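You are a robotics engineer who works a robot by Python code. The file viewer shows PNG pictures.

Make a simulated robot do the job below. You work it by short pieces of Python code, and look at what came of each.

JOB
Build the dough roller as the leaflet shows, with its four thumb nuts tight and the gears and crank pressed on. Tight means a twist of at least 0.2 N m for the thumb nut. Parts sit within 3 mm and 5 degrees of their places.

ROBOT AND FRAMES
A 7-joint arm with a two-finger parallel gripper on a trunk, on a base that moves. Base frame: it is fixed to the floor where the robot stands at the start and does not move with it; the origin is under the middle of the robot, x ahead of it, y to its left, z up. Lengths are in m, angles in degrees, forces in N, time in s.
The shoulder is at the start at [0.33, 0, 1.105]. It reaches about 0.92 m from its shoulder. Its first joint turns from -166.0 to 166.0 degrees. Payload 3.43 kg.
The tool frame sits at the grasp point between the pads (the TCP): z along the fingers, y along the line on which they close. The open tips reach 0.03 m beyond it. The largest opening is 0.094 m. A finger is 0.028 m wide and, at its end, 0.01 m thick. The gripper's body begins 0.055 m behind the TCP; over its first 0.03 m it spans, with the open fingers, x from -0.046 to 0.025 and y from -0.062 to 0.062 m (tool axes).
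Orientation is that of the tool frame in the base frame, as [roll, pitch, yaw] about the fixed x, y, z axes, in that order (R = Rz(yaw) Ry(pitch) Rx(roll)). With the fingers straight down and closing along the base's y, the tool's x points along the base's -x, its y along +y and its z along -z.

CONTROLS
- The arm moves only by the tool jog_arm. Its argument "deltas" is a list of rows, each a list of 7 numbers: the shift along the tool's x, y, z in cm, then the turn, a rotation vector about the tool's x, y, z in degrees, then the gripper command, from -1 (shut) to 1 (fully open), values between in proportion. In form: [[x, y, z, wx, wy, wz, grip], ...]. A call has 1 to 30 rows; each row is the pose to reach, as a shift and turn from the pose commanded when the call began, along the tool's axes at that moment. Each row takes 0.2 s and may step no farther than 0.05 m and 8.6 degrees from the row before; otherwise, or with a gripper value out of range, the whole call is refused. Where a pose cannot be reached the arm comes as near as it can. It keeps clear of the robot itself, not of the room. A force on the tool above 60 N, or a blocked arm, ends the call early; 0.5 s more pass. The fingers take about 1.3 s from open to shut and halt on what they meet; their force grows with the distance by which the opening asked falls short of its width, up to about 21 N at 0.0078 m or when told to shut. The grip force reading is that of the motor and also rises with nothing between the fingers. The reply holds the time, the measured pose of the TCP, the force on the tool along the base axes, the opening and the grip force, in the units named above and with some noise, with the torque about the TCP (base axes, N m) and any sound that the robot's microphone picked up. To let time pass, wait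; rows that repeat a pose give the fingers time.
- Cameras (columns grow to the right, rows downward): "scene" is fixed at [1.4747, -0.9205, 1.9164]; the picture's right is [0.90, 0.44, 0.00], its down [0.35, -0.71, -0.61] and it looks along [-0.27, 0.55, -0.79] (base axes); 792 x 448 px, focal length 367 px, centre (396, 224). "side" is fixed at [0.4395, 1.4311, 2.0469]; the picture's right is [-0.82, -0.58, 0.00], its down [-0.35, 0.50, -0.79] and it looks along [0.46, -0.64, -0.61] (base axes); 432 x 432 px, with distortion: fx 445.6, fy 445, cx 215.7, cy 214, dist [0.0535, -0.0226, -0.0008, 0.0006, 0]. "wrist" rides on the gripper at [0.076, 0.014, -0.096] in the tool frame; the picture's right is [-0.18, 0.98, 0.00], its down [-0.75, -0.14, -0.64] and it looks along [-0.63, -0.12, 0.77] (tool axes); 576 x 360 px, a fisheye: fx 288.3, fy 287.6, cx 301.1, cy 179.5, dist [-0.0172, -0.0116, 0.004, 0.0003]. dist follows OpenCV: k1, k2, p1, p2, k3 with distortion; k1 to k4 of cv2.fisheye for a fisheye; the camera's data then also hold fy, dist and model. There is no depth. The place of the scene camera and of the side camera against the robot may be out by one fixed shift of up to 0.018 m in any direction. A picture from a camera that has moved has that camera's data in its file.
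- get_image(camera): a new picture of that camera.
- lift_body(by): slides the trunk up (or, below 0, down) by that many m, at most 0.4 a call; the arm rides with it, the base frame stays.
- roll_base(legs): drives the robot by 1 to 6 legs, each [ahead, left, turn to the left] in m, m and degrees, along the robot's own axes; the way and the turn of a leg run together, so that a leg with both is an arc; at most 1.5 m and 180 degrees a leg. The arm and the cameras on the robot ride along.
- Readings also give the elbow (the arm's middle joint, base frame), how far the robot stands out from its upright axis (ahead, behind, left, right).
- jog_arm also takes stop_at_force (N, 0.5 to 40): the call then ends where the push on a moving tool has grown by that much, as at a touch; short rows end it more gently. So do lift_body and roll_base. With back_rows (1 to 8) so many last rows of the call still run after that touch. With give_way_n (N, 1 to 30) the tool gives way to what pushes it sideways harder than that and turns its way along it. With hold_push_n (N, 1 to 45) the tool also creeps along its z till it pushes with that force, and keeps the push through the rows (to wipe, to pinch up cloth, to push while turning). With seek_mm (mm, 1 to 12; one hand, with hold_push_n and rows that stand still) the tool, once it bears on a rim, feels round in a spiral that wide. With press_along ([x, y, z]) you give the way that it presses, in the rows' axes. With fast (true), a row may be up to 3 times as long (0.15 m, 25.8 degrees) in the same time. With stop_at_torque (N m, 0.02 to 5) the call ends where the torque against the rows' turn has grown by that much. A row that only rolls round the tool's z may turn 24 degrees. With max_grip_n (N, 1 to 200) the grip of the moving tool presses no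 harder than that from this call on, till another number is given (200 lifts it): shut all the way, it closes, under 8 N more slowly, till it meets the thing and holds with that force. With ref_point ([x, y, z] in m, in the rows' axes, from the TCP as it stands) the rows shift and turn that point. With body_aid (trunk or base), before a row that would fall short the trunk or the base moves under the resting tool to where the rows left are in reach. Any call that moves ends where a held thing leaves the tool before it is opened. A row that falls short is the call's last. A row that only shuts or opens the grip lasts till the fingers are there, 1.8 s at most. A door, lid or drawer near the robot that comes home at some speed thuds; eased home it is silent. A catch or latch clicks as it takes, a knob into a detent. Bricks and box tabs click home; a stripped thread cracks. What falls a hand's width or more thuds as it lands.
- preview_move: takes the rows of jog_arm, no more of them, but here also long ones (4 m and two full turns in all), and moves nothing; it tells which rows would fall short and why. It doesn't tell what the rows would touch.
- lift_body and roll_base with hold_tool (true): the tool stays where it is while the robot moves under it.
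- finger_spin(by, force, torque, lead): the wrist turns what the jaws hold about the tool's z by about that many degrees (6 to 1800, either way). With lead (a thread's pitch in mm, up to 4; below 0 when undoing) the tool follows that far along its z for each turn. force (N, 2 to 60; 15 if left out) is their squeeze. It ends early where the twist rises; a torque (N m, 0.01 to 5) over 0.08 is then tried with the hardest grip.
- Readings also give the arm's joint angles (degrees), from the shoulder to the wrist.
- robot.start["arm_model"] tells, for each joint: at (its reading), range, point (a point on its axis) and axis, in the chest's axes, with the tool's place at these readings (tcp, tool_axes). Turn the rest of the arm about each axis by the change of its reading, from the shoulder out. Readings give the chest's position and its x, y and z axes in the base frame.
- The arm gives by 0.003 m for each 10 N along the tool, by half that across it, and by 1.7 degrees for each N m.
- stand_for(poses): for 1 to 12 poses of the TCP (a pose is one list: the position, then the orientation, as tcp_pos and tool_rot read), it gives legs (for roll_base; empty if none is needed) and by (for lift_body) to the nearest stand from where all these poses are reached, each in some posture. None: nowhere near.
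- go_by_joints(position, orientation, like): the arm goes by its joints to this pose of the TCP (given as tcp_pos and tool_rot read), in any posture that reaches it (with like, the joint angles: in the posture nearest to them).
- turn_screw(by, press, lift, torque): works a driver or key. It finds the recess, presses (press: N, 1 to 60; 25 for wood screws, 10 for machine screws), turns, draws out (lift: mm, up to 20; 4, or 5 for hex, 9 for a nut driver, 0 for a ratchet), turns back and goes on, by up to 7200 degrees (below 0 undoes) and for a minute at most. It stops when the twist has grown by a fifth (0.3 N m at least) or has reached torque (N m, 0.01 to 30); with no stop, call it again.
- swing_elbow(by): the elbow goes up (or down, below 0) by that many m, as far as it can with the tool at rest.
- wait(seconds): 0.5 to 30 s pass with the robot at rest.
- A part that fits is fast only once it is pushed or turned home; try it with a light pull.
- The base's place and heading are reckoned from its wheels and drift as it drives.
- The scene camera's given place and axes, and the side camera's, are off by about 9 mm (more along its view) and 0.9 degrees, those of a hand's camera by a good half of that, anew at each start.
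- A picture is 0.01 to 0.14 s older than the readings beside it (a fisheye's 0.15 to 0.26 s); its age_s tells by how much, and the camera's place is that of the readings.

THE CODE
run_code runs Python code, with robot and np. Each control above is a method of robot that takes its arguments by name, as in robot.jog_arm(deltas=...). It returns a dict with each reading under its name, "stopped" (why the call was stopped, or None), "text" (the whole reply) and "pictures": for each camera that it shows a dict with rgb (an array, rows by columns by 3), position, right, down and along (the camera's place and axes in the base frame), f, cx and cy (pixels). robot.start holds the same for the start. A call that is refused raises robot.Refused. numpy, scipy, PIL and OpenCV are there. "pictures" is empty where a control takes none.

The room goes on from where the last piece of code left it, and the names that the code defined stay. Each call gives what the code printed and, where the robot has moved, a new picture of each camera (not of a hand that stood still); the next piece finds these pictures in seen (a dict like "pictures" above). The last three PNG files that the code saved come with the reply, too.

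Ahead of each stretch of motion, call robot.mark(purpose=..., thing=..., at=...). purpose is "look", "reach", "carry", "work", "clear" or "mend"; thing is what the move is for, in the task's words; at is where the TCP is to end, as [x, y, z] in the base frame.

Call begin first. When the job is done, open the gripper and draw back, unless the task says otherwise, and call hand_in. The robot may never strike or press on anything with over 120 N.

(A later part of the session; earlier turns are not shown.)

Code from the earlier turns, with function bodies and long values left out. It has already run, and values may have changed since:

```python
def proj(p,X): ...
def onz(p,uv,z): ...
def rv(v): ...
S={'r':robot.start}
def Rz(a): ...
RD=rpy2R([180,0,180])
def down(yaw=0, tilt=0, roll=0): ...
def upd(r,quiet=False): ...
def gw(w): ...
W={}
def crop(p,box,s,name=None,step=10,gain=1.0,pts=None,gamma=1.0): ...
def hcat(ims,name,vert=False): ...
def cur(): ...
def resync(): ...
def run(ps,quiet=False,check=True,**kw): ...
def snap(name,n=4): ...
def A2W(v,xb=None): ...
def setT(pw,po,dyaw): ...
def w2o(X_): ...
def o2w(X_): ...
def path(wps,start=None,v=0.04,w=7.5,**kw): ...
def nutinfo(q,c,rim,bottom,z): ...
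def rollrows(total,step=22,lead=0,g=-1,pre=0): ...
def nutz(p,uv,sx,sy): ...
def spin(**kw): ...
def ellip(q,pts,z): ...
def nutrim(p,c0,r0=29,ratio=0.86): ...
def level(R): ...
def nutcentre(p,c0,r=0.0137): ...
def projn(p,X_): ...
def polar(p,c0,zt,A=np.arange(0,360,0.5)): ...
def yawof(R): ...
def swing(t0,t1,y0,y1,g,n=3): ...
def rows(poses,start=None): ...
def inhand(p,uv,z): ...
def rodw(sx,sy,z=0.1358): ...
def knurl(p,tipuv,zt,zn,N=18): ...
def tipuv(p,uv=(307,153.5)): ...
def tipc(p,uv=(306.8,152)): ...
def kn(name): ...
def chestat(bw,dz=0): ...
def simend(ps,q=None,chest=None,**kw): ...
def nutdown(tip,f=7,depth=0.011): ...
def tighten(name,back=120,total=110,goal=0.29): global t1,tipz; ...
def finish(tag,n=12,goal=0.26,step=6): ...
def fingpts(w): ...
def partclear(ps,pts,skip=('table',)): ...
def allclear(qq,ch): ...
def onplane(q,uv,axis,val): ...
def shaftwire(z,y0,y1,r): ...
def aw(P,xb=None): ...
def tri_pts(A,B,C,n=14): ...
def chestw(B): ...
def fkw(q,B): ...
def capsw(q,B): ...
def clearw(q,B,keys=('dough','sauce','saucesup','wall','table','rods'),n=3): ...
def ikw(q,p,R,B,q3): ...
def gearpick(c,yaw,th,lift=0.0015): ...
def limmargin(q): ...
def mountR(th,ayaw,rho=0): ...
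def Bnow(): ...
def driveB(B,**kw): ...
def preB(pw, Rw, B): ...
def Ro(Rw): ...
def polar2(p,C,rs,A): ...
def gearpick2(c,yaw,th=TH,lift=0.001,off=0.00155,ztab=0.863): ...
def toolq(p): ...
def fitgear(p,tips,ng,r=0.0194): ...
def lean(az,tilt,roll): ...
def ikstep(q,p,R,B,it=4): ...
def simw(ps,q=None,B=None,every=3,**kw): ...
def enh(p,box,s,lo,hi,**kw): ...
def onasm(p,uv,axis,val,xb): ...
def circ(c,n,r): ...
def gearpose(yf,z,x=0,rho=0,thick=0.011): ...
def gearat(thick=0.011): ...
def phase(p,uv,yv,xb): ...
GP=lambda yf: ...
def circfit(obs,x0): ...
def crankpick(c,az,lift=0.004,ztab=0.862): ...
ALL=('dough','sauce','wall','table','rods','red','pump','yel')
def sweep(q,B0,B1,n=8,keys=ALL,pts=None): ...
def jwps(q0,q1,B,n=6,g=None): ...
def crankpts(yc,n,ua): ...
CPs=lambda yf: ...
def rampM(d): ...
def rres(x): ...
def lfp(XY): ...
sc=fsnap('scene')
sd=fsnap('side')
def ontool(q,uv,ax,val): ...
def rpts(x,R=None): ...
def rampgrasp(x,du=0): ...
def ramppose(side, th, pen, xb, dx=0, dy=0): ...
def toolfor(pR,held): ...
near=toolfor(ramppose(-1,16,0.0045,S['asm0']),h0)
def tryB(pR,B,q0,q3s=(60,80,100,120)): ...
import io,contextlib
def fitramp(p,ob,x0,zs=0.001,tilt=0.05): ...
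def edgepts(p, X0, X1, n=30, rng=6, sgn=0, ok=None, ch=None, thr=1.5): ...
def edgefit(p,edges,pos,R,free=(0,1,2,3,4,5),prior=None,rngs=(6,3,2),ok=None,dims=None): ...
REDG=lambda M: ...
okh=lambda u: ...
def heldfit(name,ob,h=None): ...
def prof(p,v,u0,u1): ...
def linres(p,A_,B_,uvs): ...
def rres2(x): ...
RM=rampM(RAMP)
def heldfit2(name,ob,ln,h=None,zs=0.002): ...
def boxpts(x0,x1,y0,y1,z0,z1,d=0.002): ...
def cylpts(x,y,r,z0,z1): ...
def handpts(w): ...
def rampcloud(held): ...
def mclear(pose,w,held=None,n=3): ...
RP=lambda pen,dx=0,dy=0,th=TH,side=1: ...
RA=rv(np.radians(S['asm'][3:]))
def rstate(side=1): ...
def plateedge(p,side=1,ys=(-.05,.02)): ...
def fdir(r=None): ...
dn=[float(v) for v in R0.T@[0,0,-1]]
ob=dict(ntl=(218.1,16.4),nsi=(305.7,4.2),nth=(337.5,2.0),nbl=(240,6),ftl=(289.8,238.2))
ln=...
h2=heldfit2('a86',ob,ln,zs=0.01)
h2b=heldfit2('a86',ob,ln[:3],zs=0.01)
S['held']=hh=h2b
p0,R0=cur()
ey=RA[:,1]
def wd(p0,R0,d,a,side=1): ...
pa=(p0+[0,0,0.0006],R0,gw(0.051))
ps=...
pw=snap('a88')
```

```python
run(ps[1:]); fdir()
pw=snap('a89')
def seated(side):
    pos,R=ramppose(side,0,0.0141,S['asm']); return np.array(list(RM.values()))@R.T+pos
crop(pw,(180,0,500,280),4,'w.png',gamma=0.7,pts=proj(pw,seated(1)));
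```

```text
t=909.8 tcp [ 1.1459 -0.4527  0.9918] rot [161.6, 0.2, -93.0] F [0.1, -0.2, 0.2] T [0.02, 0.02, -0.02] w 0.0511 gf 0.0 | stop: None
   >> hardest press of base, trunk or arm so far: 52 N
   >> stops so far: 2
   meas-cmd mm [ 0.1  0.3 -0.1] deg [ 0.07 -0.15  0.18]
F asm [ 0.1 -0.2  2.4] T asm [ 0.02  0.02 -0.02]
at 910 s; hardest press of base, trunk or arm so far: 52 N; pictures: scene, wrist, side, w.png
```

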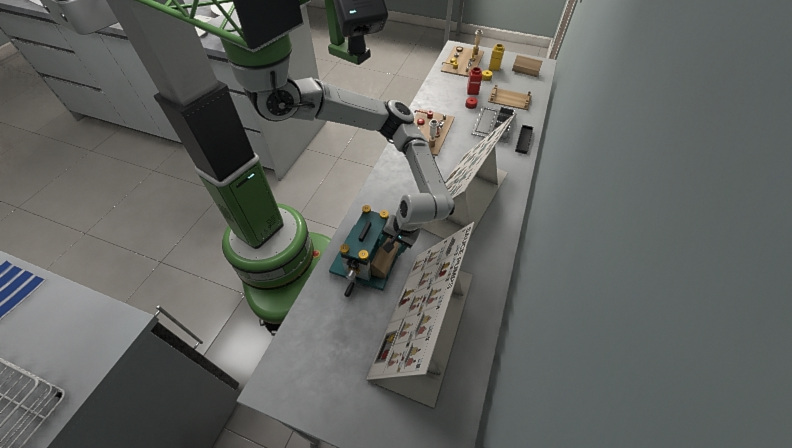

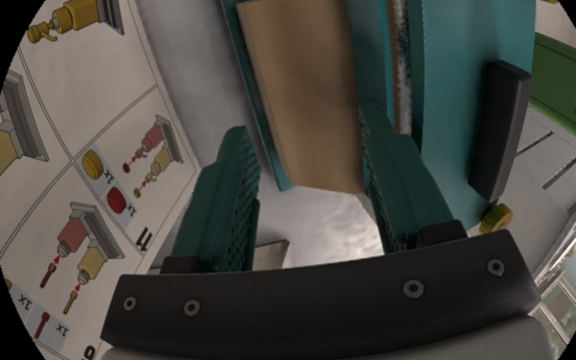

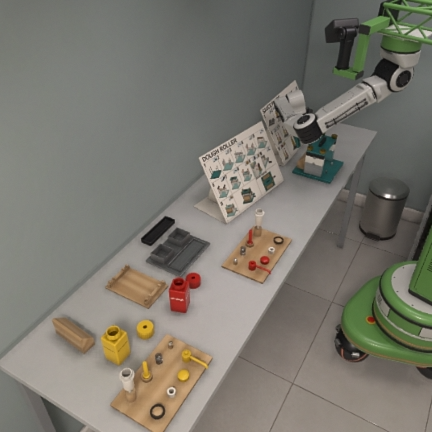

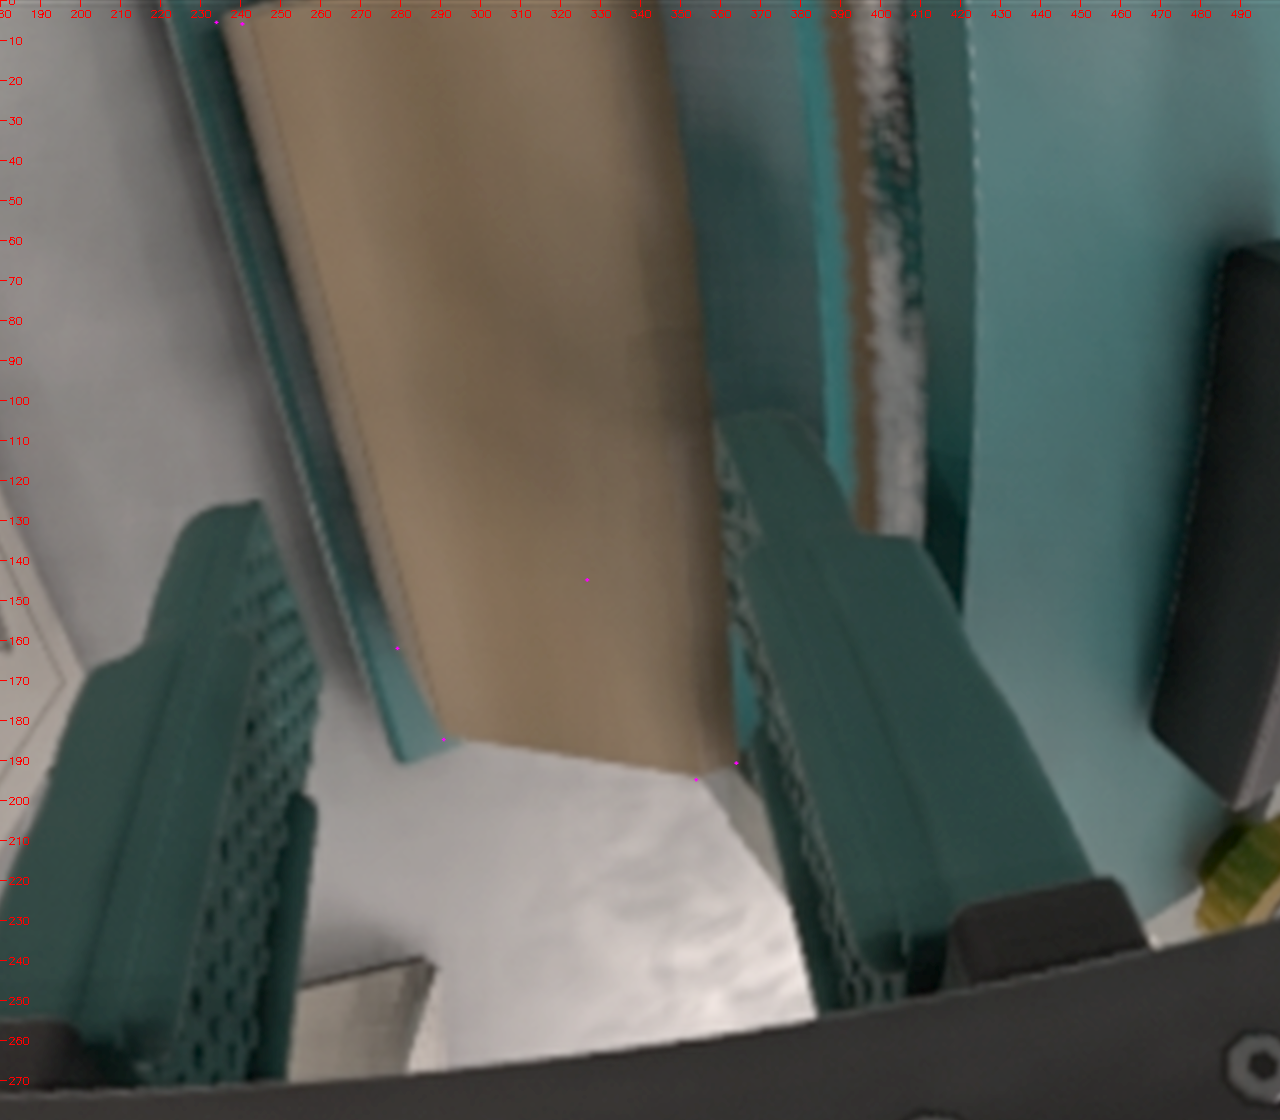

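```python
print('right front leg foot',onz(sd,[(340,247)],0.0),' table corners',onz(sd,[(377,131)],0.862),onz(sc,[(444,41)],0.862),onz(sc,[(556,59)],0.862))
print(S['r']['stands out'] if 'stands out' in S['r'] else '',S['r']['joint angles'],Bnow())
pg2,Rg2=rampgrasp(S['ramp2']); ph=pg2+[-0.01,0,0.163]
p0,R0=cur()
def quiet(f,*a,**k):
    s_=io.StringIO()
    with contextlib.redirect_stdout(s_): r=f(*a,**k)
    return r,s_.getvalue()
for B in [(0.62,0.75,5),(0.62,0.75,20),(0.62,0.8,25),(0.62,0.85,15),(0.60,0.9,10),(0.60,1.0,0),(0.64,0.70,35)]:
    B=np.r_[B,1.3955]; p1,R1=preB(ph,Rg2,B); ps=path([(p0-R0[:,2]*0.045+[0,0,0.01],R0,gw(0.055)),(p0+[0.0,0,0.088],Ro(down(80)),gw(0.058)),(p1,R1,gw(0.06))],v=0.035,w=7.8)
    qh,t=quiet(simw,ps,keys=ALL); print(B,len(ps),o2w(p1).round(3),qh.round(),t.split('\n')[-2],partclear(ps[3:],fingpts(0.06))[0])
```

```text
right front leg foot [ 1.0495 -0.8733  0.    ]  table corners [ 1.0105 -0.9125  0.862 ] [0.8123 1.1031 0.862 ] [1.4281 1.1803 0.862 ]
[0.819, 0.45, 0.359, 0.324] [-65.6, 60.9, 101.1, 101.9, -74.0, -97.2, -144.8] [ 0.5382 -0.2731 -9.4269  1.397 ]
[0.62   0.75   5.     1.3955] 20 [ 1.252 -0.219  1.078] [-80.  84. 104. 109. -80. -79. -26.] worst (-0.003, 'upper', 'bracket') ((0.022, 16), 'dough')
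[ 0.62    0.75   20.      1.3955] 30 [ 1.242 -0.406  1.078] [-54.  83. 103. 112. -78. -81. -40.] worst (0.011, 'upper', 'bracket') ((0.069, 0), 'rods')
[ 0.62    0.8    25.      1.3955] 23 [ 1.199 -0.508  1.078] [-38.  81. 101. 113. -77. -83. -52.] worst (0.032, 'upper', 'bracket') ((0.051, 12), 'rods')
[ 0.62    0.85   15.      1.3955] 29 [ 1.209 -0.435  1.078] [-50.  82. 103. 116. -77. -82. -54.] worst (0.018, 'upper', 'bracket') ((0.052, 24), 'rods')
[ 0.6     0.9    10.      1.3955] 28 [ 1.223 -0.43   1.078] [-51.  81. 102. 114. -77. -82. -56.] worst (0.018, 'upper', 'bracket') ((0.063, 22), 'rods')
[0.6    1.     0.     1.3955] 25 [ 1.224 -0.407  1.078] [-55.  81. 102. 115. -77. -83. -63.] worst (0.015, 'upper', 'bracket') ((0.064, 21), 'rods')
[ 0.64    0.7    35.      1.3955] 24 [ 1.204 -0.534  1.078] [-34.  81. 101. 109. -78. -83. -43.] worst (0.034, 'upper', 'bracket') ((0.05, 11), 'rods')
at 910 s; hardest press of base, trunk or arm so far: 52 N; pictures: none, as the robot has not moved
```

```python
B2=np.array([0.60,0.70,26,1.3955]); p1,R1=preB(ph,Rg2,B2)
ps=path([(p0-R0[:,2]*0.045+[0,0,0.01],R0,gw(0.055)),(p0+[0.015,-0.02,0.086],Ro(down(78)),gw(0.058)),(p1,R1,gw(0.06))],v=0.035,w=7.8)
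qh=simw(ps,keys=ALL,every=4); print(len(ps),partclear(ps[3:],fingpts(0.06)),[mclear(p_,0.056,None,1)[0][0] for p_ in ps[:8]])
Bm=np.array([0.46,0.2,-2,1.3955])
sweep(qh,Bnow(),B2,pts=fingpts(0.06),n=8); print(); sweep(qh,Bnow(),Bm,pts=fingpts(0.06),n=5); sweep(qh,Bm,B2,pts=fingpts(0.06),n=8)
```

```text
0 [ 1.204 -0.355  1.01 ] [ -64.   62.   99.  103.  -76.  -98. -146.] e0.000 (0.06, 'wrist', 'sauce')
4 [ 1.215 -0.366  1.064] [ -63.   68.   96.  112.  -75.  -97. -144.] e0.000 (0.048, 'upper', 'bracket')
8 [ 1.224 -0.383  1.075] [ -60.   72.   97.  115.  -73.  -93. -127.] e0.000 (0.039, 'upper', 'bracket')
12 [ 1.231 -0.394  1.077] [ -58.   75.   97.  114.  -73.  -90. -114.] e0.000 (0.033, 'upper', 'bracket')
16 [ 1.239 -0.406  1.078] [-55.  77.  98. 113. -75. -88. -97.] e0.000 (0.028, 'upper', 'bracket')
20 [ 1.248 -0.419  1.078] [-52.  79.  99. 110. -76. -85. -79.] e0.000 (0.024, 'upper', 'bracket')
24 [ 1.258 -0.433  1.078] [-49.  80. 100. 108. -78. -83. -59.] e0.000 (0.024, 'upper', 'bracket')
28 [ 1.267 -0.446  1.078] [-47.  82. 101. 105. -79. -82. -40.] e0.000 (0.025, 'upper', 'bracket')
30 [ 1.269 -0.45   1.078] [-46.  82. 101. 104. -79. -82. -35.] e0.000 (0.026, 'upper', 'bracket')
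worst (0.024, 'upper', 'bracket')
31 [((0.059, 27), 'sauce'), ((0.072, 0), 'rods'), ((0.077, 25), 'saucesup')] [7.3, 27.5, 34.4, 39.7, 43.9, 47.9, 52.2, 53.8]
[ 0.54 -0.27 -9.43] [ 1.269 -0.45   1.078] (0.026, 'upper', 'bracket') (0.059, 'sauce')
[ 0.58 -0.16 -5.  ] [ 1.321 -0.276  1.078] (0.026, 'upper', 'bracket') (0.026, 'sauce')
[ 0.61 -0.04 -0.57] [ 1.36  -0.098  1.078] (0.003, 'body', 'dough') (0.001, 'dough')
[0.63 0.09 3.86] [1.384 0.082 1.078] (0.004, 'body', 'dough') (0.004, 'dough')
[0.64 0.21 8.29] [1.395 0.263 1.078] (0.002, 'body', 'dough') (0.0, 'dough')
[ 0.65  0.33 12.71] [1.392 0.445 1.078] (0.018, 'wrist', 'wall') (0.089, 'wall')
[ 0.64  0.46 17.14] [1.374 0.625 1.078] (0.022, 'wrist', 'wall') (0.092, 'wall')
[ 0.63  0.58 21.57] [1.343 0.804 1.078] (0.026, 'upper', 'bracket') (0.11, 'wall')
[ 0.6  0.7 26. ] [1.298 0.98  1.078] (0.026, 'upper', 'bracket') (0.119, 'yel')

[ 0.54 -0.27 -9.43] [ 1.269 -0.45   1.078] (0.026, 'upper', 'bracket') (0.059, 'sauce')
[ 0.53 -0.18 -7.94] [ 1.263 -0.335  1.078] (0.026, 'upper', 'bracket') (0.057, 'sauce')
[ 0.51 -0.08 -6.46] [ 1.254 -0.221  1.078] (0.026, 'upper', 'bracket') (0.016, 'dough')
[ 0.5   0.01 -4.97] [ 1.241 -0.107  1.078] (0.026, 'upper', 'bracket') (0.03, 'dough')
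[ 0.48  0.11 -3.49] [1.226 0.006 1.078] (0.026, 'upper', 'bracket') (0.052, 'dough')
[ 0.46  0.2  -2.  ] [1.208 0.12  1.078] (0.026, 'upper', 'bracket') (0.076, 'dough')
[ 0.46  0.2  -2.  ] [1.208 0.12  1.076] (0.026, 'upper', 'bracket') (0.075, 'dough')
[0.49 0.26 1.5 ] [1.242 0.223 1.076] (0.026, 'upper', 'bracket') (0.056, 'dough')
[0.52 0.32 5.  ] [1.27  0.329 1.076] (0.026, 'upper', 'bracket') (0.073, 'dough')
[0.54 0.38 8.5 ] [1.291 0.436 1.076] (0.026, 'upper', 'bracket') (0.153, 'dough')
[ 0.56  0.44 12.  ] [1.306 0.544 1.076] (0.026, 'upper', 'bracket') (0.164, 'wall')
[ 0.58  0.51 15.5 ] [1.314 0.653 1.076] (0.026, 'upper', 'bracket') (0.148, 'wall')
[ 0.59  0.57 19.  ] [1.315 0.762 1.076] (0.026, 'upper', 'bracket') (0.139, 'wall')
[ 0.6   0.63 22.5 ] [1.31  0.871 1.076] (0.026, 'upper', 'bracket') (0.134, 'yel')
[ 0.6  0.7 26. ] [1.298 0.98  1.076] (0.026, 'upper', 'bracket') (0.118, 'yel')
at 910 s; hardest press of base, trunk or arm so far: 52 N; pictures: none, as the robot has not moved
```

```python
B2=np.array([0.60,0.70,28,1.3955]); ph=pg2+[-0.085,-0.02,0.16]; p1,R1=preB(ph,Ro(down(0))@RD.T@Rz(-S['T'][2])@down(10),B2) if False else preB(ph,down(10),B2)
ps=path([(p0-R0[:,2]*0.045+[0,0,0.01],R0,gw(0.055)),(p0+[0.0,-0.03,0.083],Ro(down(75)),gw(0.058)),(p1,R1,gw(0.06))],v=0.035,w=7.8)
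qh=simw(ps,keys=ALL,every=4); print(len(ps),partclear(ps[3:],fingpts(0.06)),[mclear(p_,0.056,None,1)[0][0] for p_ in ps[::2]])
Bm=np.array([0.51,0.2,0,1.3955])
sweep(qh,Bnow(),Bm,pts=fingpts(0.06),n=6); sweep(qh,Bm,B2,pts=fingpts(0.06),n=8)
```

```text
0 [ 1.204 -0.355  1.01 ] [ -64.   62.   99.  103.  -76.  -98. -146.] e0.000 (0.06, 'wrist', 'sauce')
4 [ 1.208 -0.371  1.061] [ -63.   68.   96.  113.  -75.  -97. -145.] e0.000 (0.05, 'upper', 'bracket')
8 [ 1.202 -0.392  1.072] [ -60.   72.   98.  119.  -72.  -93. -129.] e0.000 (0.041, 'upper', 'bracket')
12 [ 1.2   -0.402  1.074] [ -58.   74.   99.  119.  -72.  -90. -117.] e0.000 (0.036, 'upper', 'bracket')
16 [ 1.198 -0.413  1.075] [ -56.   76.  101.  120.  -73.  -88. -102.] e0.000 (0.03, 'upper', 'bracket')
20 [ 1.195 -0.425  1.075] [-53.  79. 102. 119. -74. -85. -85.] e0.000 (0.025, 'upper', 'bracket')
24 [ 1.193 -0.436  1.075] [-51.  81. 103. 119. -75. -83. -68.] e0.000 (0.022, 'upper', 'bracket')
28 [ 1.191 -0.445  1.075] [-49.  82. 104. 119. -76. -82. -54.] e0.000 (0.021, 'upper', 'bracket')
worst (0.021, 'upper', 'bracket')
29 [((0.044, 23), 'rods'), ((0.085, 0), 'sauce'), ((0.089, 0), 'saucesup')] [7.4, 32.0, 38.6, 42.5, 43.8, 44.5, 45.1, 45.9, 46.8, 43.5, 39.9, 37.2, 35.2, 33.9, 33.3]
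[ 0.54 -0.27 -9.43] [ 1.191 -0.445  1.075] (0.021, 'upper', 'bracket') (0.044, 'rods')
[ 0.54 -0.19 -7.86] [ 1.196 -0.348  1.075] (0.021, 'upper', 'bracket') (0.071, 'rods')
[ 0.54 -0.11 -6.28] [ 1.199 -0.251  1.075] (0.021, 'upper', 'bracket') (0.047, 'rods')
[ 0.53 -0.04 -4.71] [ 1.199 -0.154  1.075] (0.021, 'upper', 'bracket') (0.065, 'dough')
[ 0.53  0.04 -3.14] [ 1.196 -0.057  1.075] (0.021, 'upper', 'bracket') (0.075, 'dough')
[ 0.52  0.12 -1.57] [1.19  0.04  1.075] (0.021, 'upper', 'bracket') (0.088, 'dough')
[0.51 0.2  0.  ] [1.182 0.137 1.075] (0.021, 'upper', 'bracket') (0.103, 'dough')
[0.51 0.2  0.  ] [1.182 0.137 1.074] (0.021, 'upper', 'bracket') (0.102, 'dough')
[0.53 0.26 3.5 ] [1.209 0.238 1.074] (0.021, 'upper', 'bracket') (0.091, 'dough')
[0.56 0.32 7.  ] [1.23  0.339 1.074] (0.021, 'upper', 'bracket') (0.101, 'dough')
[ 0.57  0.38 10.5 ] [1.245 0.442 1.074] (0.021, 'upper', 'bracket') (0.17, 'dough')
[ 0.59  0.44 14.  ] [1.253 0.546 1.074] (0.021, 'upper', 'bracket') (0.144, 'red')
[ 0.6   0.51 17.5 ] [1.255 0.65  1.074] (0.021, 'upper', 'bracket') (0.109, 'red')
[ 0.6   0.57 21.  ] [1.251 0.754 1.074] (0.021, 'upper', 'bracket') (0.108, 'red')
[ 0.6   0.64 24.5 ] [1.24  0.857 1.074] (0.021, 'upper', 'bracket') (0.083, 'yel')
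[ 0.6  0.7 28. ] [1.223 0.96  1.074] (0.021, 'upper', 'bracket') (0.07, 'yel')
at 910 s; hardest press of base, trunk or arm so far: 52 N; pictures: none, as the robot has not moved
```

```python
pa=p0-R0[:,2]*0.05+[-0.002,-0.005,0.018]
ps=path([(pa,Ro(down(92,0,0))@RD.T@Rz(-92-S['T'][2])@Rz(92+S['T'][2])@RD if False else rv(np.radians(-8)*ey)@R0,gw(0.056))],v=0.025); print([mclear(p_,0.056,None,1)[0][0] for p_ in ps])
robot.mark(purpose='clear',thing='first ramp',at=[float(v) for v in ps[-1][0]])
run(ps)
robot.mark(purpose='reach',thing='second ramp',at=[float(v) for v in w2o(pg2)])
upd(robot.swing_elbow(by=-0.04)); resync(); print(S['r']['joint angles'])
p1,R1=preB(ph+[0,0,0.003],down(10),B2); ps=path([(p1,R1,gw(0.06))],v=0.035,w=7.8)
qh=simw(ps,keys=ALL,every=4); print(len(ps),[mclear(p_,0.058,None,1)[0][0] for p_ in ps[::2]])
```

```text
[7.0, 15.5, 31.5, 39.4]
t=911.0 tcp [ 1.1583 -0.458   1.0568] rot [169.5, 0.5, -93.0] F [0.5, 0.2, 0.3] T [-0.01, 0.03, 0.0] w 0.0554 gf 0.1 | stop: None
   >> hardest press of base, trunk or arm so far: 52 N
   >> stops so far: 2
   meas-cmd mm [-1.3  0.4 -0.4] deg [ 0.36 -0.06  0.18]
t=911.8 tcp [ 1.1584 -0.458   1.0565] rot [169.5, 0.3, -92.9] F [-0.2, -0.2, 0.2] T [0.01, -0.02, 0.01] w 0.0554 gf 0.0 | stop: None
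   >> hardest press of base, trunk or arm so far: 52 N
   >> stops so far: 2
[-65.6, 58.1, 89.1, 110.6, -69.0, -107.4, -148.3]
0 [ 1.211 -0.362  1.058] [ -65.   59.   90.  111.  -70. -107. -146.] e0.000 (0.07, 'upper', 'bracket')
4 [ 1.206 -0.383  1.063] [ -60.   65.   94.  113.  -72. -102. -124.] e0.000 (0.06, 'upper', 'bracket')
8 [ 1.201 -0.404  1.068] [ -56.   70.   97.  115.  -73.  -97. -101.] e0.000 (0.049, 'upper', 'bracket')
12 [ 1.196 -0.424  1.073] [-53.  74.  99. 117. -73. -92. -78.] e0.000 (0.04, 'upper', 'bracket')
16 [ 1.191 -0.443  1.078] [-50.  77. 100. 119. -74. -88. -55.] e0.000 (0.033, 'upper', 'bracket')
17 [ 1.191 -0.445  1.078] [-50.  77. 100. 119. -74. -87. -53.] e0.000 (0.032, 'upper', 'bracket')
worst (0.032, 'upper', 'bracket')
18 [37.9, 38.4, 39.8, 41.6, 44.0, 39.7, 35.9, 34.9, 35.8]
at 912 s; hardest press of base, trunk or arm so far: 52 N; pictures: scene, wrist, side
```

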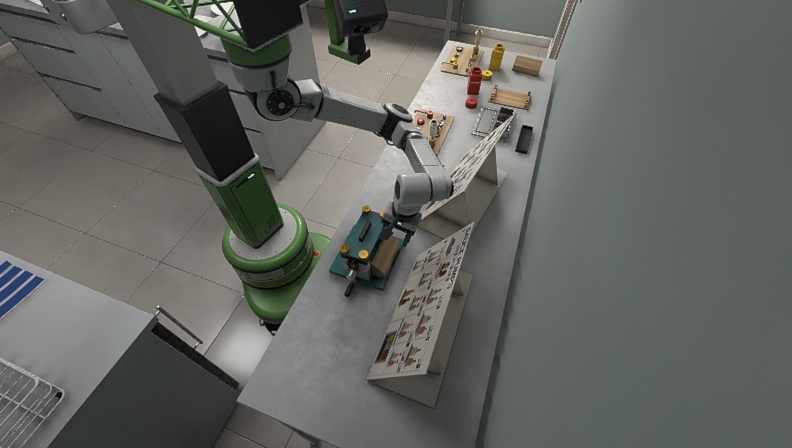

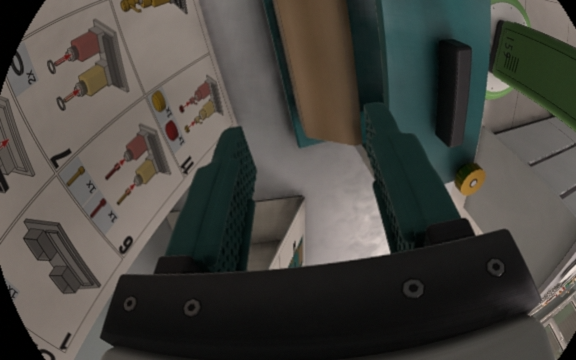

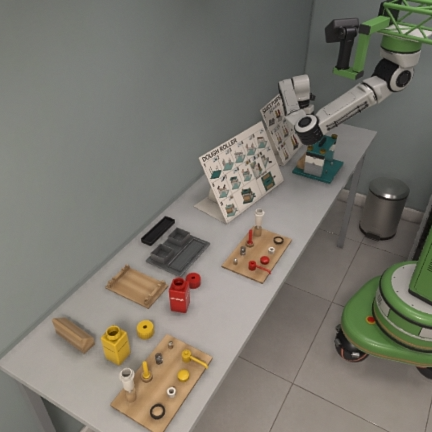

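```python
pw=snap('a90')
run(ps); print(S['r']['joint angles'],clearw(np.array(S['r']['joint angles']),Bnow(),keys=ALL))
def leg(b,B):
    d=(Rz(-b[2])@np.r_[np.array(B[:2])-b[:2],0])[:2]; th=np.radians(B[2]-b[2])
    if abs(th)>1e-3: d=np.linalg.solve(np.array([[np.sin(th),-(1-np.cos(th))],[1-np.cos(th),np.sin(th)]])/th,d)
    return [float(d[0]),float(d[1]),float(np.degrees(th))]
def driveBs(Bs):
    bs=[Bnow()]+list(Bs); r=upd(robot.roll_base(legs=[leg(a,b) for a,b in zip(bs,bs[1:])])); resync(); print('base now',Bnow().round(3)); return r
Bm=np.array([0.50,0.2,0,1.3955])
driveBs([Bm,B2])
pw=snap('rb1'); x=np.r_[w2o(S['ramp2'][:3]),S['ramp2'][3]+S['T'][2]]
crop(pw,(220,20,440,240),5,'w.png',pts=proj(pw,rpts(x)));
```

```text
t=915.7 tcp [ 1.1267 -0.5395  1.0796] rot [179.9, 0.0, 144.7] F [0.4, -1.0, 0.7] T [-0.01, 0.01, 0.0] w 0.0597 gf 0.2 | stop: None
   >> hardest press of base, trunk or arm so far: 52 N
   >> stops so far: 2
   meas-cmd mm [0.7 0.8 1.2] deg [ 0.05 -0.08 -0.07]
[-50.8, 76.4, 99.9, 119.2, -73.3, -88.3, -51.6] [(0.034, 'upper', 'bracket'), (0.089, 'elbow', 'bracket'), (0.119, 'body', 'rods')]
t=922.0 tcp [1.3601 0.8327 1.0787] rot [180.0, 0.1, -178.7] F [-0.7, -0.1, -0.1] T [-0.02, 0.04, -0.01] w 0.0597 gf 0.1 | stop: None
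   >> hardest press of base, trunk or arm so far: 52 N
   >> stops so far: 2
base now [ 0.61   0.693 27.273  1.398]
at 922 s; hardest press of base, trunk or arm so far: 52 N; pictures: scene, wrist, side, w.png
```

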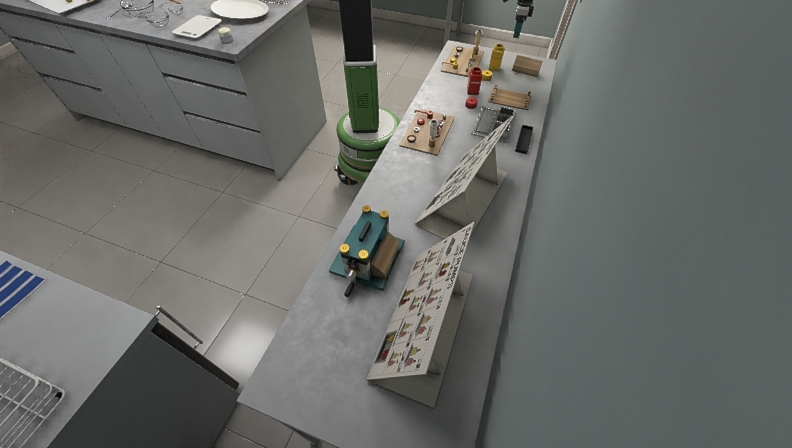

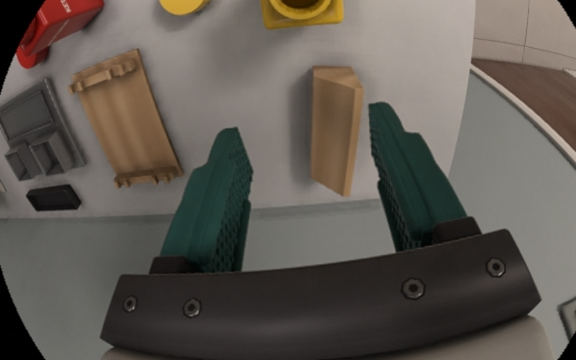

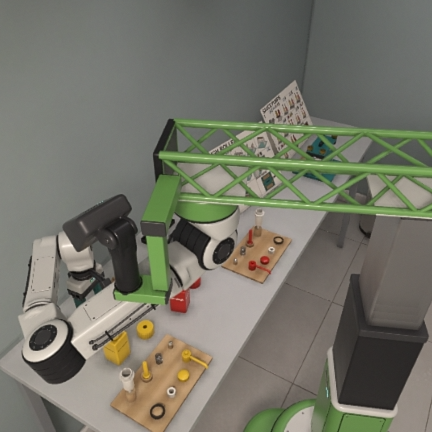

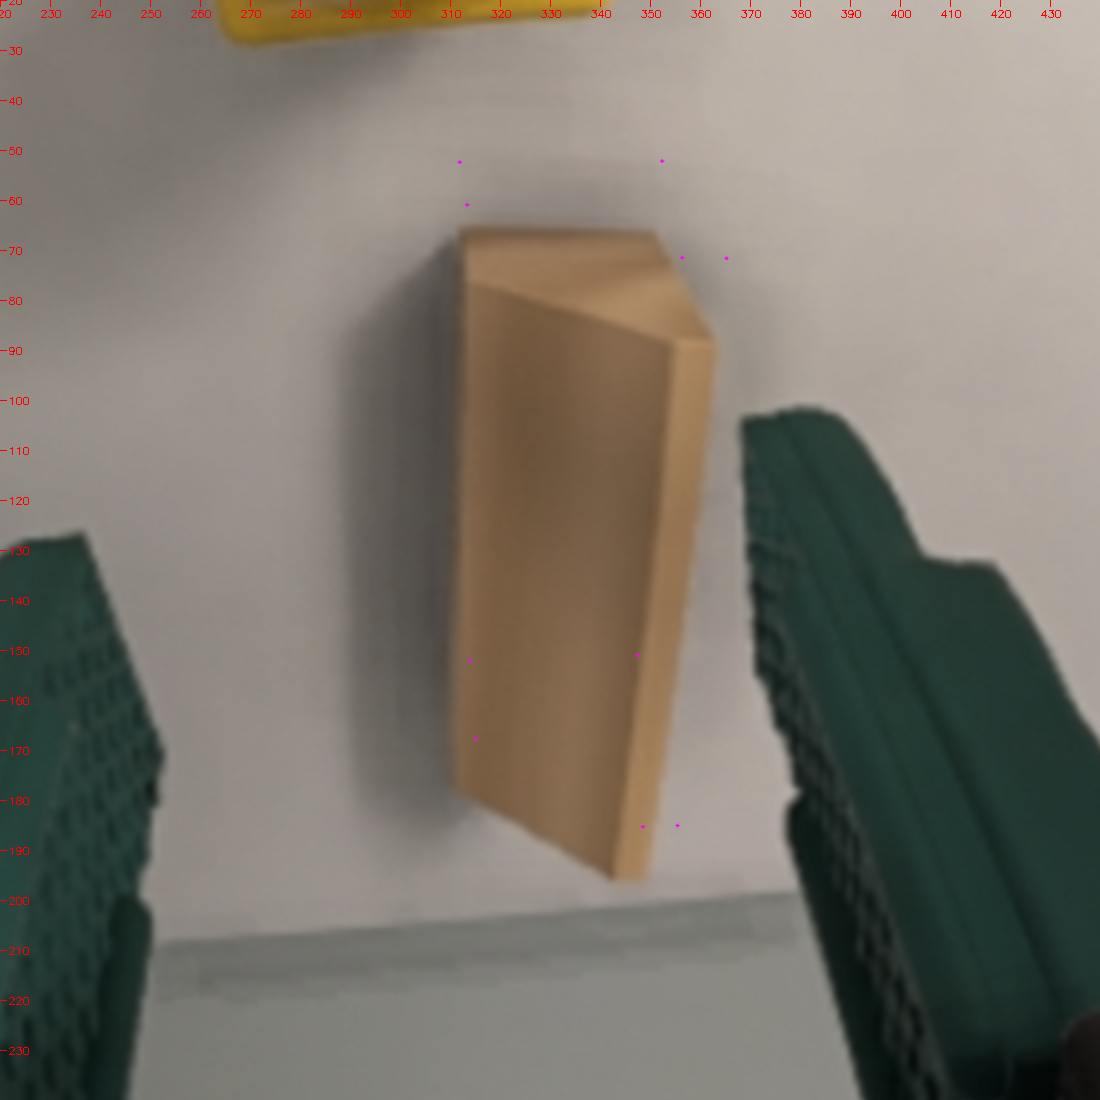

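```python
ob=dict(nbl=(311.7,65.3),nbh=(351,66),ntl=(313.3,75.5),nsi=(354.7,87.7),nth=(363.6,87.7),ftl=(310.6,178.3),fsi=(342.7,196),fth=(349.5,196.3))
x2=fitramp(pw,ob,x,zs=0.003)
setT(S['ramp2'][:3],x2[:3],x2[3]-S['ramp2'][3]); print(Bnow())
pg,Rg=rampgrasp(x2); p0,R0=cur()
ps=path([(pg+[-0.004,0,0.085],Rg,gw(0.058)),(pg,Rg,gw(0.058))],v=0.03,blend=0.03)
simw(ps,keys=ALL,every=2); print(partclear(ps,fingpts(0.058)))
print(robot.preview_move(deltas=rows(ps))['text'][:300])
```

```text
[ 1.4517  0.8502  0.8631 -0.0098 -0.0387 -9.4195] [-0.3 -0.3  0.3 -0.  -0.4 -0.7  0.2  0.4 -0.1  0.8  0.1 -0.6  0.2  0.2  0.1 -0.2]
[ 0.6053  0.6706 29.3195  1.398 ]
0 [1.232 0.951 1.069] [-50.  76. 101. 117. -73. -87. -49.] e0.000 (0.037, 'upper', 'bracket')
2 [1.269 0.966 1.034] [-46.  74. 102. 107. -71. -83. -39.] e0.000 (0.048, 'upper', 'bracket')
4 [1.3   0.978 0.996] [-43.  72. 104.  97. -70. -79. -30.] e0.000 (0.061, 'upper', 'bracket')
6 [1.307 0.98  0.945] [-42.  68. 106.  91. -67. -75. -27.] e0.000 (0.059, 'cam', 'yel')
8 [1.308 0.98  0.916] [-41.  65. 108.  87. -65. -73. -25.] e0.000 (0.039, 'cam', 'yel')
worst (0.037, 'upper', 'bracket')
[((0.067, 0), 'yel'), ((0.132, 7), 'wall'), ((0.172, 0), 'pump2')]
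every row is in reach
at 922 s; hardest press of base, trunk or arm so far: 52 N; pictures: scene, wrist, side
```

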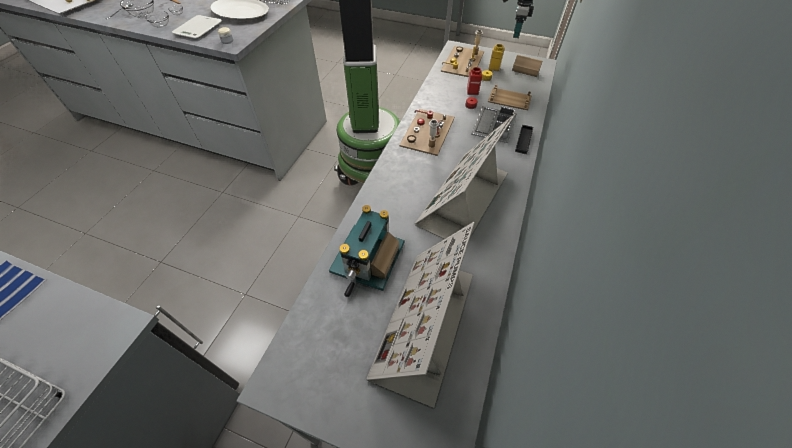

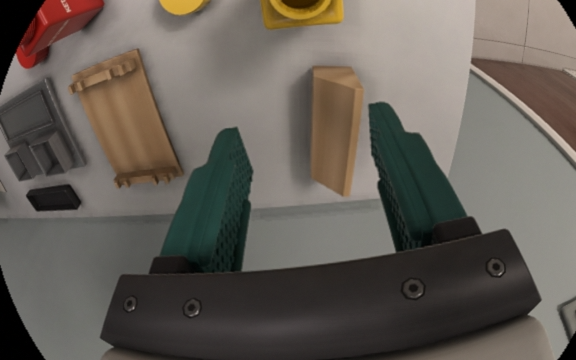

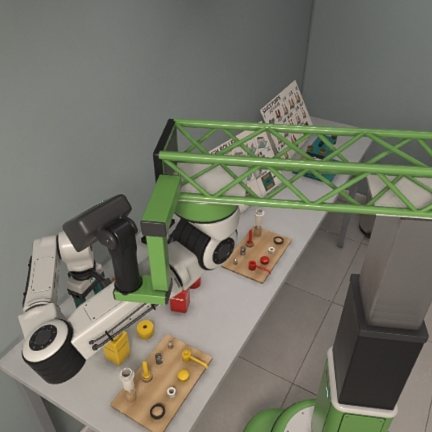

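```python
print(o2w(onz(pw,[(267,28),(343,21)],0.863)))
robot.mark(purpose='reach',thing='second ramp',at=[float(v) for v in pg])
run(ps)
pw=snap('rb1g'); hcat([crop(pw,(200,0,380,60),6,pts=proj(pw,rpts(x2))),crop(pw,(220,90,400,280),5,pts=proj(pw,rpts(x2)))],'w.png',vert=True);
```

```text
[[1.2    0.9111 0.863 ]
 [1.1914 0.9891 0.863 ]]
t=924.9 tcp [1.4511 0.8507 0.917 ] rot [179.9, 0.0, 170.6] F [0.9, 0.5, -0.1] T [0.04, 0.02, 0.0] w 0.0587 gf 0.1 | stop: None
   >> hardest press of base, trunk or arm so far: 52 N
   >> stops so far: 2
   meas-cmd mm [-0.   0.5  0.6] deg [ 0.12 -0.    0.04]
at 925 s; hardest press of base, trunk or arm so far: 52 N; pictures: scene, wrist, side, w.png
```

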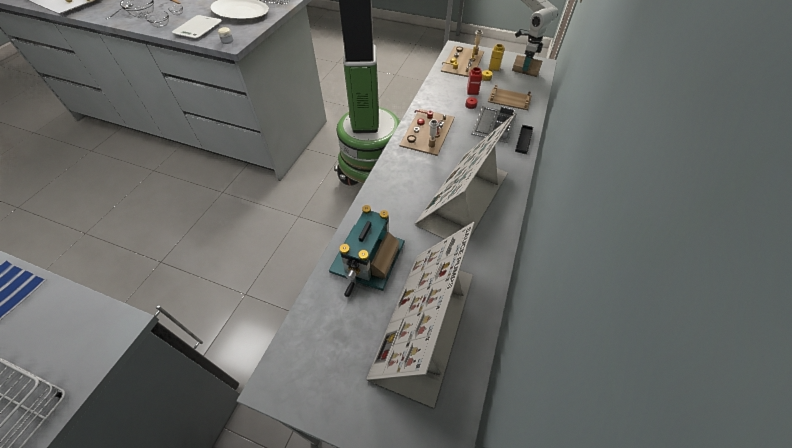

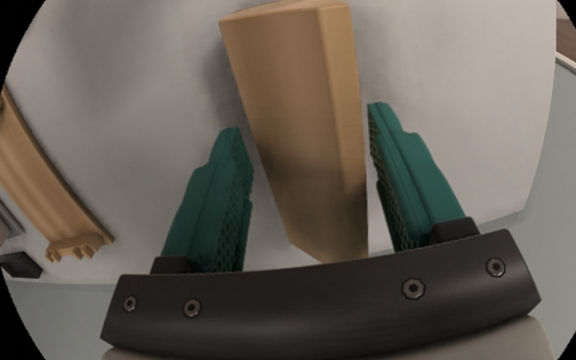

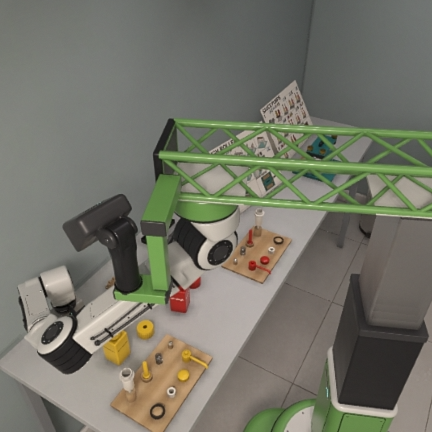

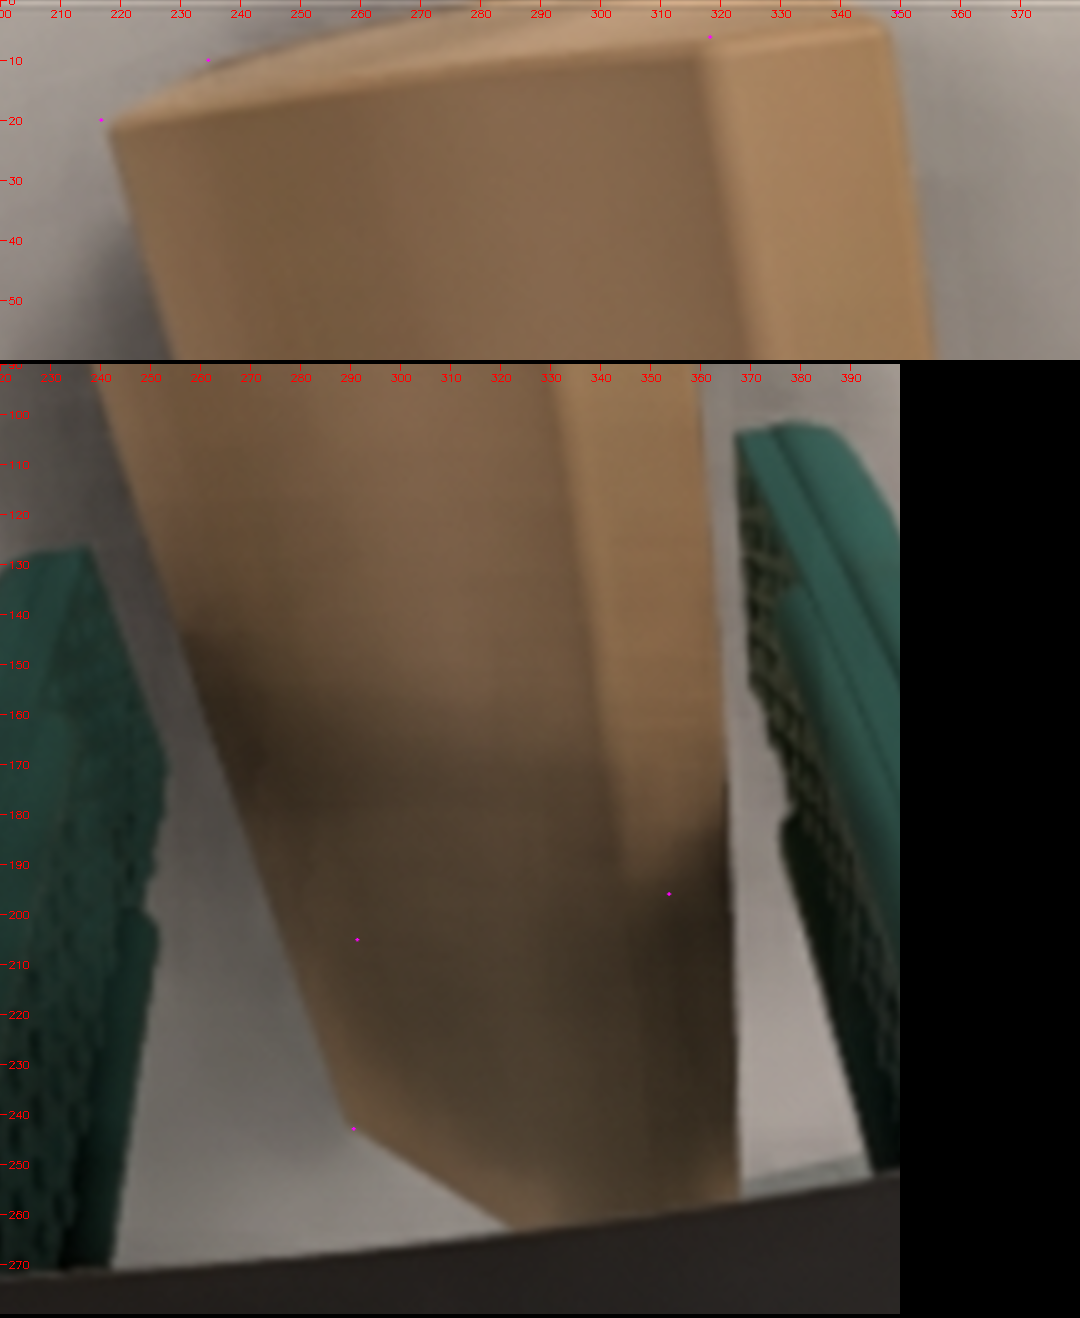

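```python
p0,R0=cur(); run([(p0-[0,0,0.001],R0,-1)],check=False)
S['held']=hh
rp=np.array([[u,v,z] for u in np.linspace(-.066,.066,9) for v,z in((-.022,0),(.022,0),(0,0),(-.022,.033),(.022,.067),(.022,.033))])@hh[1].T+hh[0]
hv=toolfor(ramppose(-1,14,-0.132,S['asm0'],dx=-0.022,dy=0.04),hh); print(hv[0])
p0,R0=cur()
for B in [(0.34,-0.15,-15),(0.34,-0.05,-25),(0.36,0.0,-25),(0.33,-0.1,-10),(0.36,0.05,-35),(0.34,-0.2,-30)]:
    B=np.r_[B,1.398]; p1,R1=preB(hv[0],hv[1],B); ps=path([(p0+[0,0,0.10],R0,-1),(p0+[-0.02,0,0.165],Rz(-6)@R0,-1),(p1,R1,-1)],v=0.03,w=7.5)
    qh,t=quiet(simw,ps,keys=ALL); print(B,len(ps),o2w(p1).round(3),qh.round(),t.split('\n')[-2],partclear(ps,rp)[0])
```

```text
t=926.1 tcp [1.4518 0.851  0.9152] rot [-179.6, -0.1, 170.7] F [-1.0, 0.2, 1.7] T [-0.14, 0.01, 0.02] w 0.0452 gf 20.3 | stop: None
   >> hardest press of base, trunk or arm so far: 52 N
   >> stops so far: 2
   meas-cmd mm [0.6 1.1 0.3] deg [-0.29  0.12  0.13]
[ 1.0078 -0.3325  1.0762]
[  0.34   -0.15  -15.      1.398] 12 [1.211 1.006 1.076] [-57.  85. 106. 122. -68. -79.   1.] worst (0.001, 'upper', 'bracket') ((0.042, 6), 'yel')
[  0.34   -0.05  -25.      1.398] 11 [1.225 1.048 1.076] [-58.  85. 104. 116. -70. -80.  -1.] worst (0.001, 'upper', 'bracket') ((0.044, 5), 'yel')
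[  0.36    0.    -25.      1.398] 11 [1.254 1.002 1.076] [-50.  84. 103. 115. -69. -82.  -8.] worst (0.013, 'upper', 'bracket') ((0.045, 5), 'yel')
[  0.33   -0.1   -10.      1.398] 13 [1.277 0.92  1.076] [-38.  83. 103. 116. -69. -82.  -5.] worst (0.037, 'upper', 'bracket') ((0.045, 5), 'yel')
[  0.36    0.05  -35.      1.398] 12 [1.231 1.088 1.076] [-60.  84. 103. 110. -71. -80.  -3.] worst (0.001, 'upper', 'bracket') ((0.045, 5), 'yel')
[  0.34   -0.2   -30.      1.398] 18 [1.06  1.177 1.076] [-91.  89. 108. 119. -72. -70.  23.] worst (-0.013, 'upper', 'bracket') ((0.044, 5), 'yel')
at 926 s; hardest press of base, trunk or arm so far: 52 N; pictures: scene, wrist, side
```

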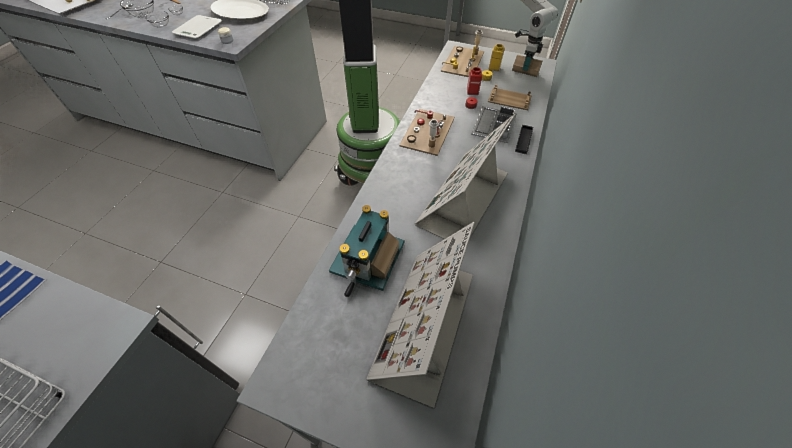

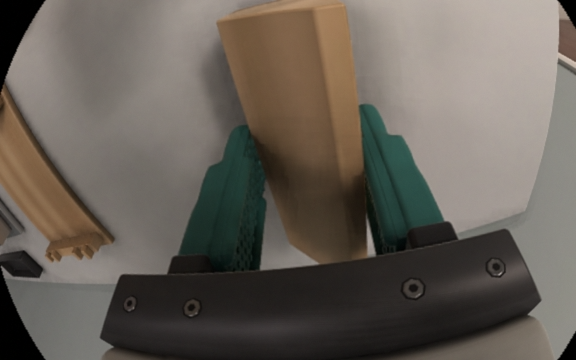

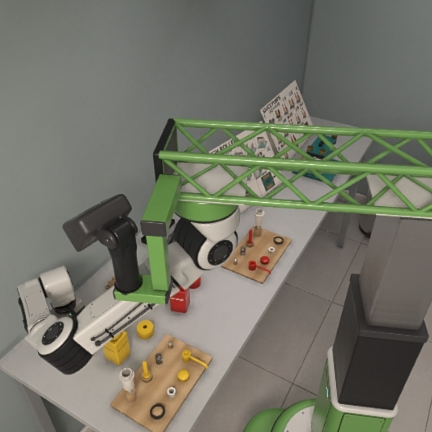

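```python
Bn=np.array([0.33,-0.085,-10,1.398]); p1,R1=preB(hv[0]+[0,0,0.004],hv[1],Bn)
ps=path([(p0+[0,0,0.10],R0,-1),(p0+[-0.008,-0.012,0.16],Rz(-10)@R0,-1),(p1,R1,-1)],v=0.03,w=7.5)
qh=simw(ps,keys=ALL,every=3); print(partclear(ps,rp))
sweep(qh,Bnow(),Bn,pts=rp,n=10); print((p1+rp@R1.T)[:,2].min())
```

```text
0 [1.308 0.98  0.931] [-41.  66. 106.  89. -66. -75. -25.] e0.000 (0.049, 'cam', 'yel')
3 [1.307 0.978 1.016] [-42.  73. 101.  97. -71. -81. -28.] e0.000 (0.058, 'upper', 'bracket')
6 [1.299 0.953 1.074] [-41.  79.  99. 106. -75. -85. -19.] e0.000 (0.044, 'upper', 'bracket')
9 [1.29  0.921 1.079] [-37.  82. 101. 112. -71. -84. -10.] e0.000 (0.047, 'upper', 'bracket')
11 [1.287 0.908 1.08 ] [-36.  83. 102. 114. -69. -83.  -6.] e0.000 (0.049, 'upper', 'bracket')
worst (0.044, 'upper', 'bracket')
[((0.051, 4), 'yel'), ((0.083, 0), 'wall'), ((0.191, 3), 'pump2')]
[ 0.61  0.67 29.42] [1.287 0.908 1.08 ] (0.049, 'upper', 'bracket') (0.059, 'yel')
[ 0.6   0.59 25.48] [1.298 0.779 1.08 ] (0.049, 'upper', 'bracket') (0.115, 'wall')
[ 0.59  0.51 21.54] [1.301 0.649 1.08 ] (0.049, 'upper', 'bracket') (0.107, 'red')
[ 0.58  0.43 17.59] [1.295 0.52  1.08 ] (0.049, 'upper', 'bracket') (0.149, 'wall')
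[ 0.56  0.35 13.65] [1.279 0.391 1.08 ] (0.049, 'upper', 'bracket') (0.09, 'dough')
[0.53 0.27 9.71] [1.255 0.264 1.08 ] (0.049, 'upper', 'bracket') (0.008, 'dough')
[0.5  0.19 5.77] [1.222 0.138 1.08 ] (0.049, 'upper', 'bracket') (0.03, 'dough')
[0.47 0.12 1.83] [1.181 0.015 1.08 ] (0.049, 'upper', 'bracket') (0.059, 'dough')
[ 0.43  0.05 -2.12] [ 1.131 -0.105  1.08 ] (0.049, 'upper', 'bracket') (0.096, 'dough')
[ 0.38 -0.02 -6.06] [ 1.074 -0.221  1.08 ] (0.049, 'upper', 'bracket') (0.005, 'rods')
[  0.33  -0.08 -10.  ] [ 1.008 -0.333  1.08 ] (0.049, 'upper', 'bracket') (0.037, 'rods')
1.0216752725796383
at 926 s; hardest press of base, trunk or arm so far: 52 N; pictures: none, as the robot has not moved
```

```python
p1,R1=preB(hv[0]+[0,0,0.010],hv[1],Bn)
ps=path([(p0+[0,0,0.10],R0,-1),(p0+[-0.008,-0.012,0.165],Rz(-10)@R0,-1),(p1,R1,-1)],v=0.03,w=7.5)
qh=simw(ps,keys=ALL,every=6)
Bm=np.array([0.34,0.28,-3,1.398])
sweep(qh,Bnow(),Bm,pts=rp,n=10); sweep(qh,Bm,Bn,pts=rp,n=6)
```

```text
0 [1.308 0.98  0.931] [-41.  66. 106.  89. -66. -75. -25.] e0.000 (0.049, 'cam', 'yel')
6 [1.299 0.954 1.078] [-41.  79.  99. 106. -75. -85. -20.] e0.000 (0.043, 'upper', 'bracket')
11 [1.287 0.908 1.086] [-36.  83. 101. 115. -70. -83.  -6.] e0.000 (0.048, 'upper', 'bracket')
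worst (0.043, 'upper', 'bracket')
[ 0.61  0.67 29.42] [1.287 0.908 1.086] (0.048, 'upper', 'bracket') (0.063, 'yel')
[ 0.59  0.62 26.18] [1.283 0.824 1.086] (0.048, 'upper', 'bracket') (0.091, 'yel')
[ 0.57  0.58 22.94] [1.275 0.741 1.086] (0.048, 'upper', 'bracket') (0.115, 'red')
[ 0.55  0.54 19.69] [1.262 0.658 1.086] (0.048, 'upper', 'bracket') (0.076, 'red')
[ 0.53  0.5  16.45] [1.244 0.576 1.086] (0.048, 'upper', 'bracket') (0.083, 'red')
[ 0.5   0.46 13.21] [1.221 0.495 1.086] (0.048, 'upper', 'bracket') (0.13, 'red')
[0.47 0.42 9.97] [1.194 0.416 1.086] (0.048, 'upper', 'bracket') (0.144, 'dough')
[0.44 0.38 6.73] [1.163 0.338 1.086] (0.048, 'upper', 'bracket') (0.083, 'pump')
[0.41 0.34 3.48] [1.127 0.262 1.086] (0.048, 'upper', 'bracket') (0.036, 'pump')
[0.38 0.31 0.24] [1.087 0.188 1.086] (0.048, 'upper', 'bracket') (0.033, 'pump')
[ 0.34  0.28 -3.  ] [1.043 0.117 1.086] (0.048, 'upper', 'bracket') (0.056, 'pump')
[ 0.34  0.28 -3.  ] [1.043 0.117 1.086] (0.048, 'upper', 'bracket') (0.056, 'pump')
[ 0.34  0.22 -4.17] [1.041 0.042 1.086] (0.048, 'upper', 'bracket') (0.114, 'pump')
[ 0.34  0.16 -5.33] [ 1.037 -0.033  1.086] (0.048, 'upper', 'bracket') (0.162, 'table')
[ 0.34  0.1  -6.5 ] [ 1.032 -0.108  1.086] (0.048, 'upper', 'bracket') (0.114, 'rods')
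[ 0.34  0.04 -7.67] [ 1.026 -0.183  1.086] (0.048, 'upper', 'bracket') (0.045, 'rods')
[ 0.33 -0.02 -8.83] [ 1.017 -0.258  1.086] (0.048, 'upper', 'bracket') (0.028, 'rods')
[  0.33  -0.08 -10.  ] [ 1.008 -0.333  1.086] (0.048, 'upper', 'bracket') (0.04, 'rods')
at 926 s; hardest press of base, trunk or arm so far: 52 N; pictures: none, as the robot has not moved
```

```python
robot.mark(purpose='carry',thing='second ramp',at=[float(v) for v in w2o(near[0])])
run(ps); print(S['r']['joint angles'])
pw=snap('rb1h'); hcat([crop(pw,(205,0,365,40),8,step=5),crop(pw,(270,215,375,270),8,step=5,gamma=0.7)],'w.png',vert=True);
```

```text
t=929.0 tcp [1.418  0.7846 1.0862] rot [170.8, -0.3, 124.5] F [0.4, 0.0, -1.7] T [0.0, -0.02, 0.03] w 0.0446 gf 18.6 | stop: None
   >> hardest press of base, trunk or arm so far: 52 N
   >> stops so far: 2
   meas-cmd mm [-0.9  0.9  0.4] deg [ 0.25  0.08 -0.05]
[-36.1, 83.9, 101.2, 114.9, -70.5, -83.6, -6.4]
at 929 s; hardest press of base, trunk or arm so far: 52 N; pictures: scene, wrist, side, w.png
```

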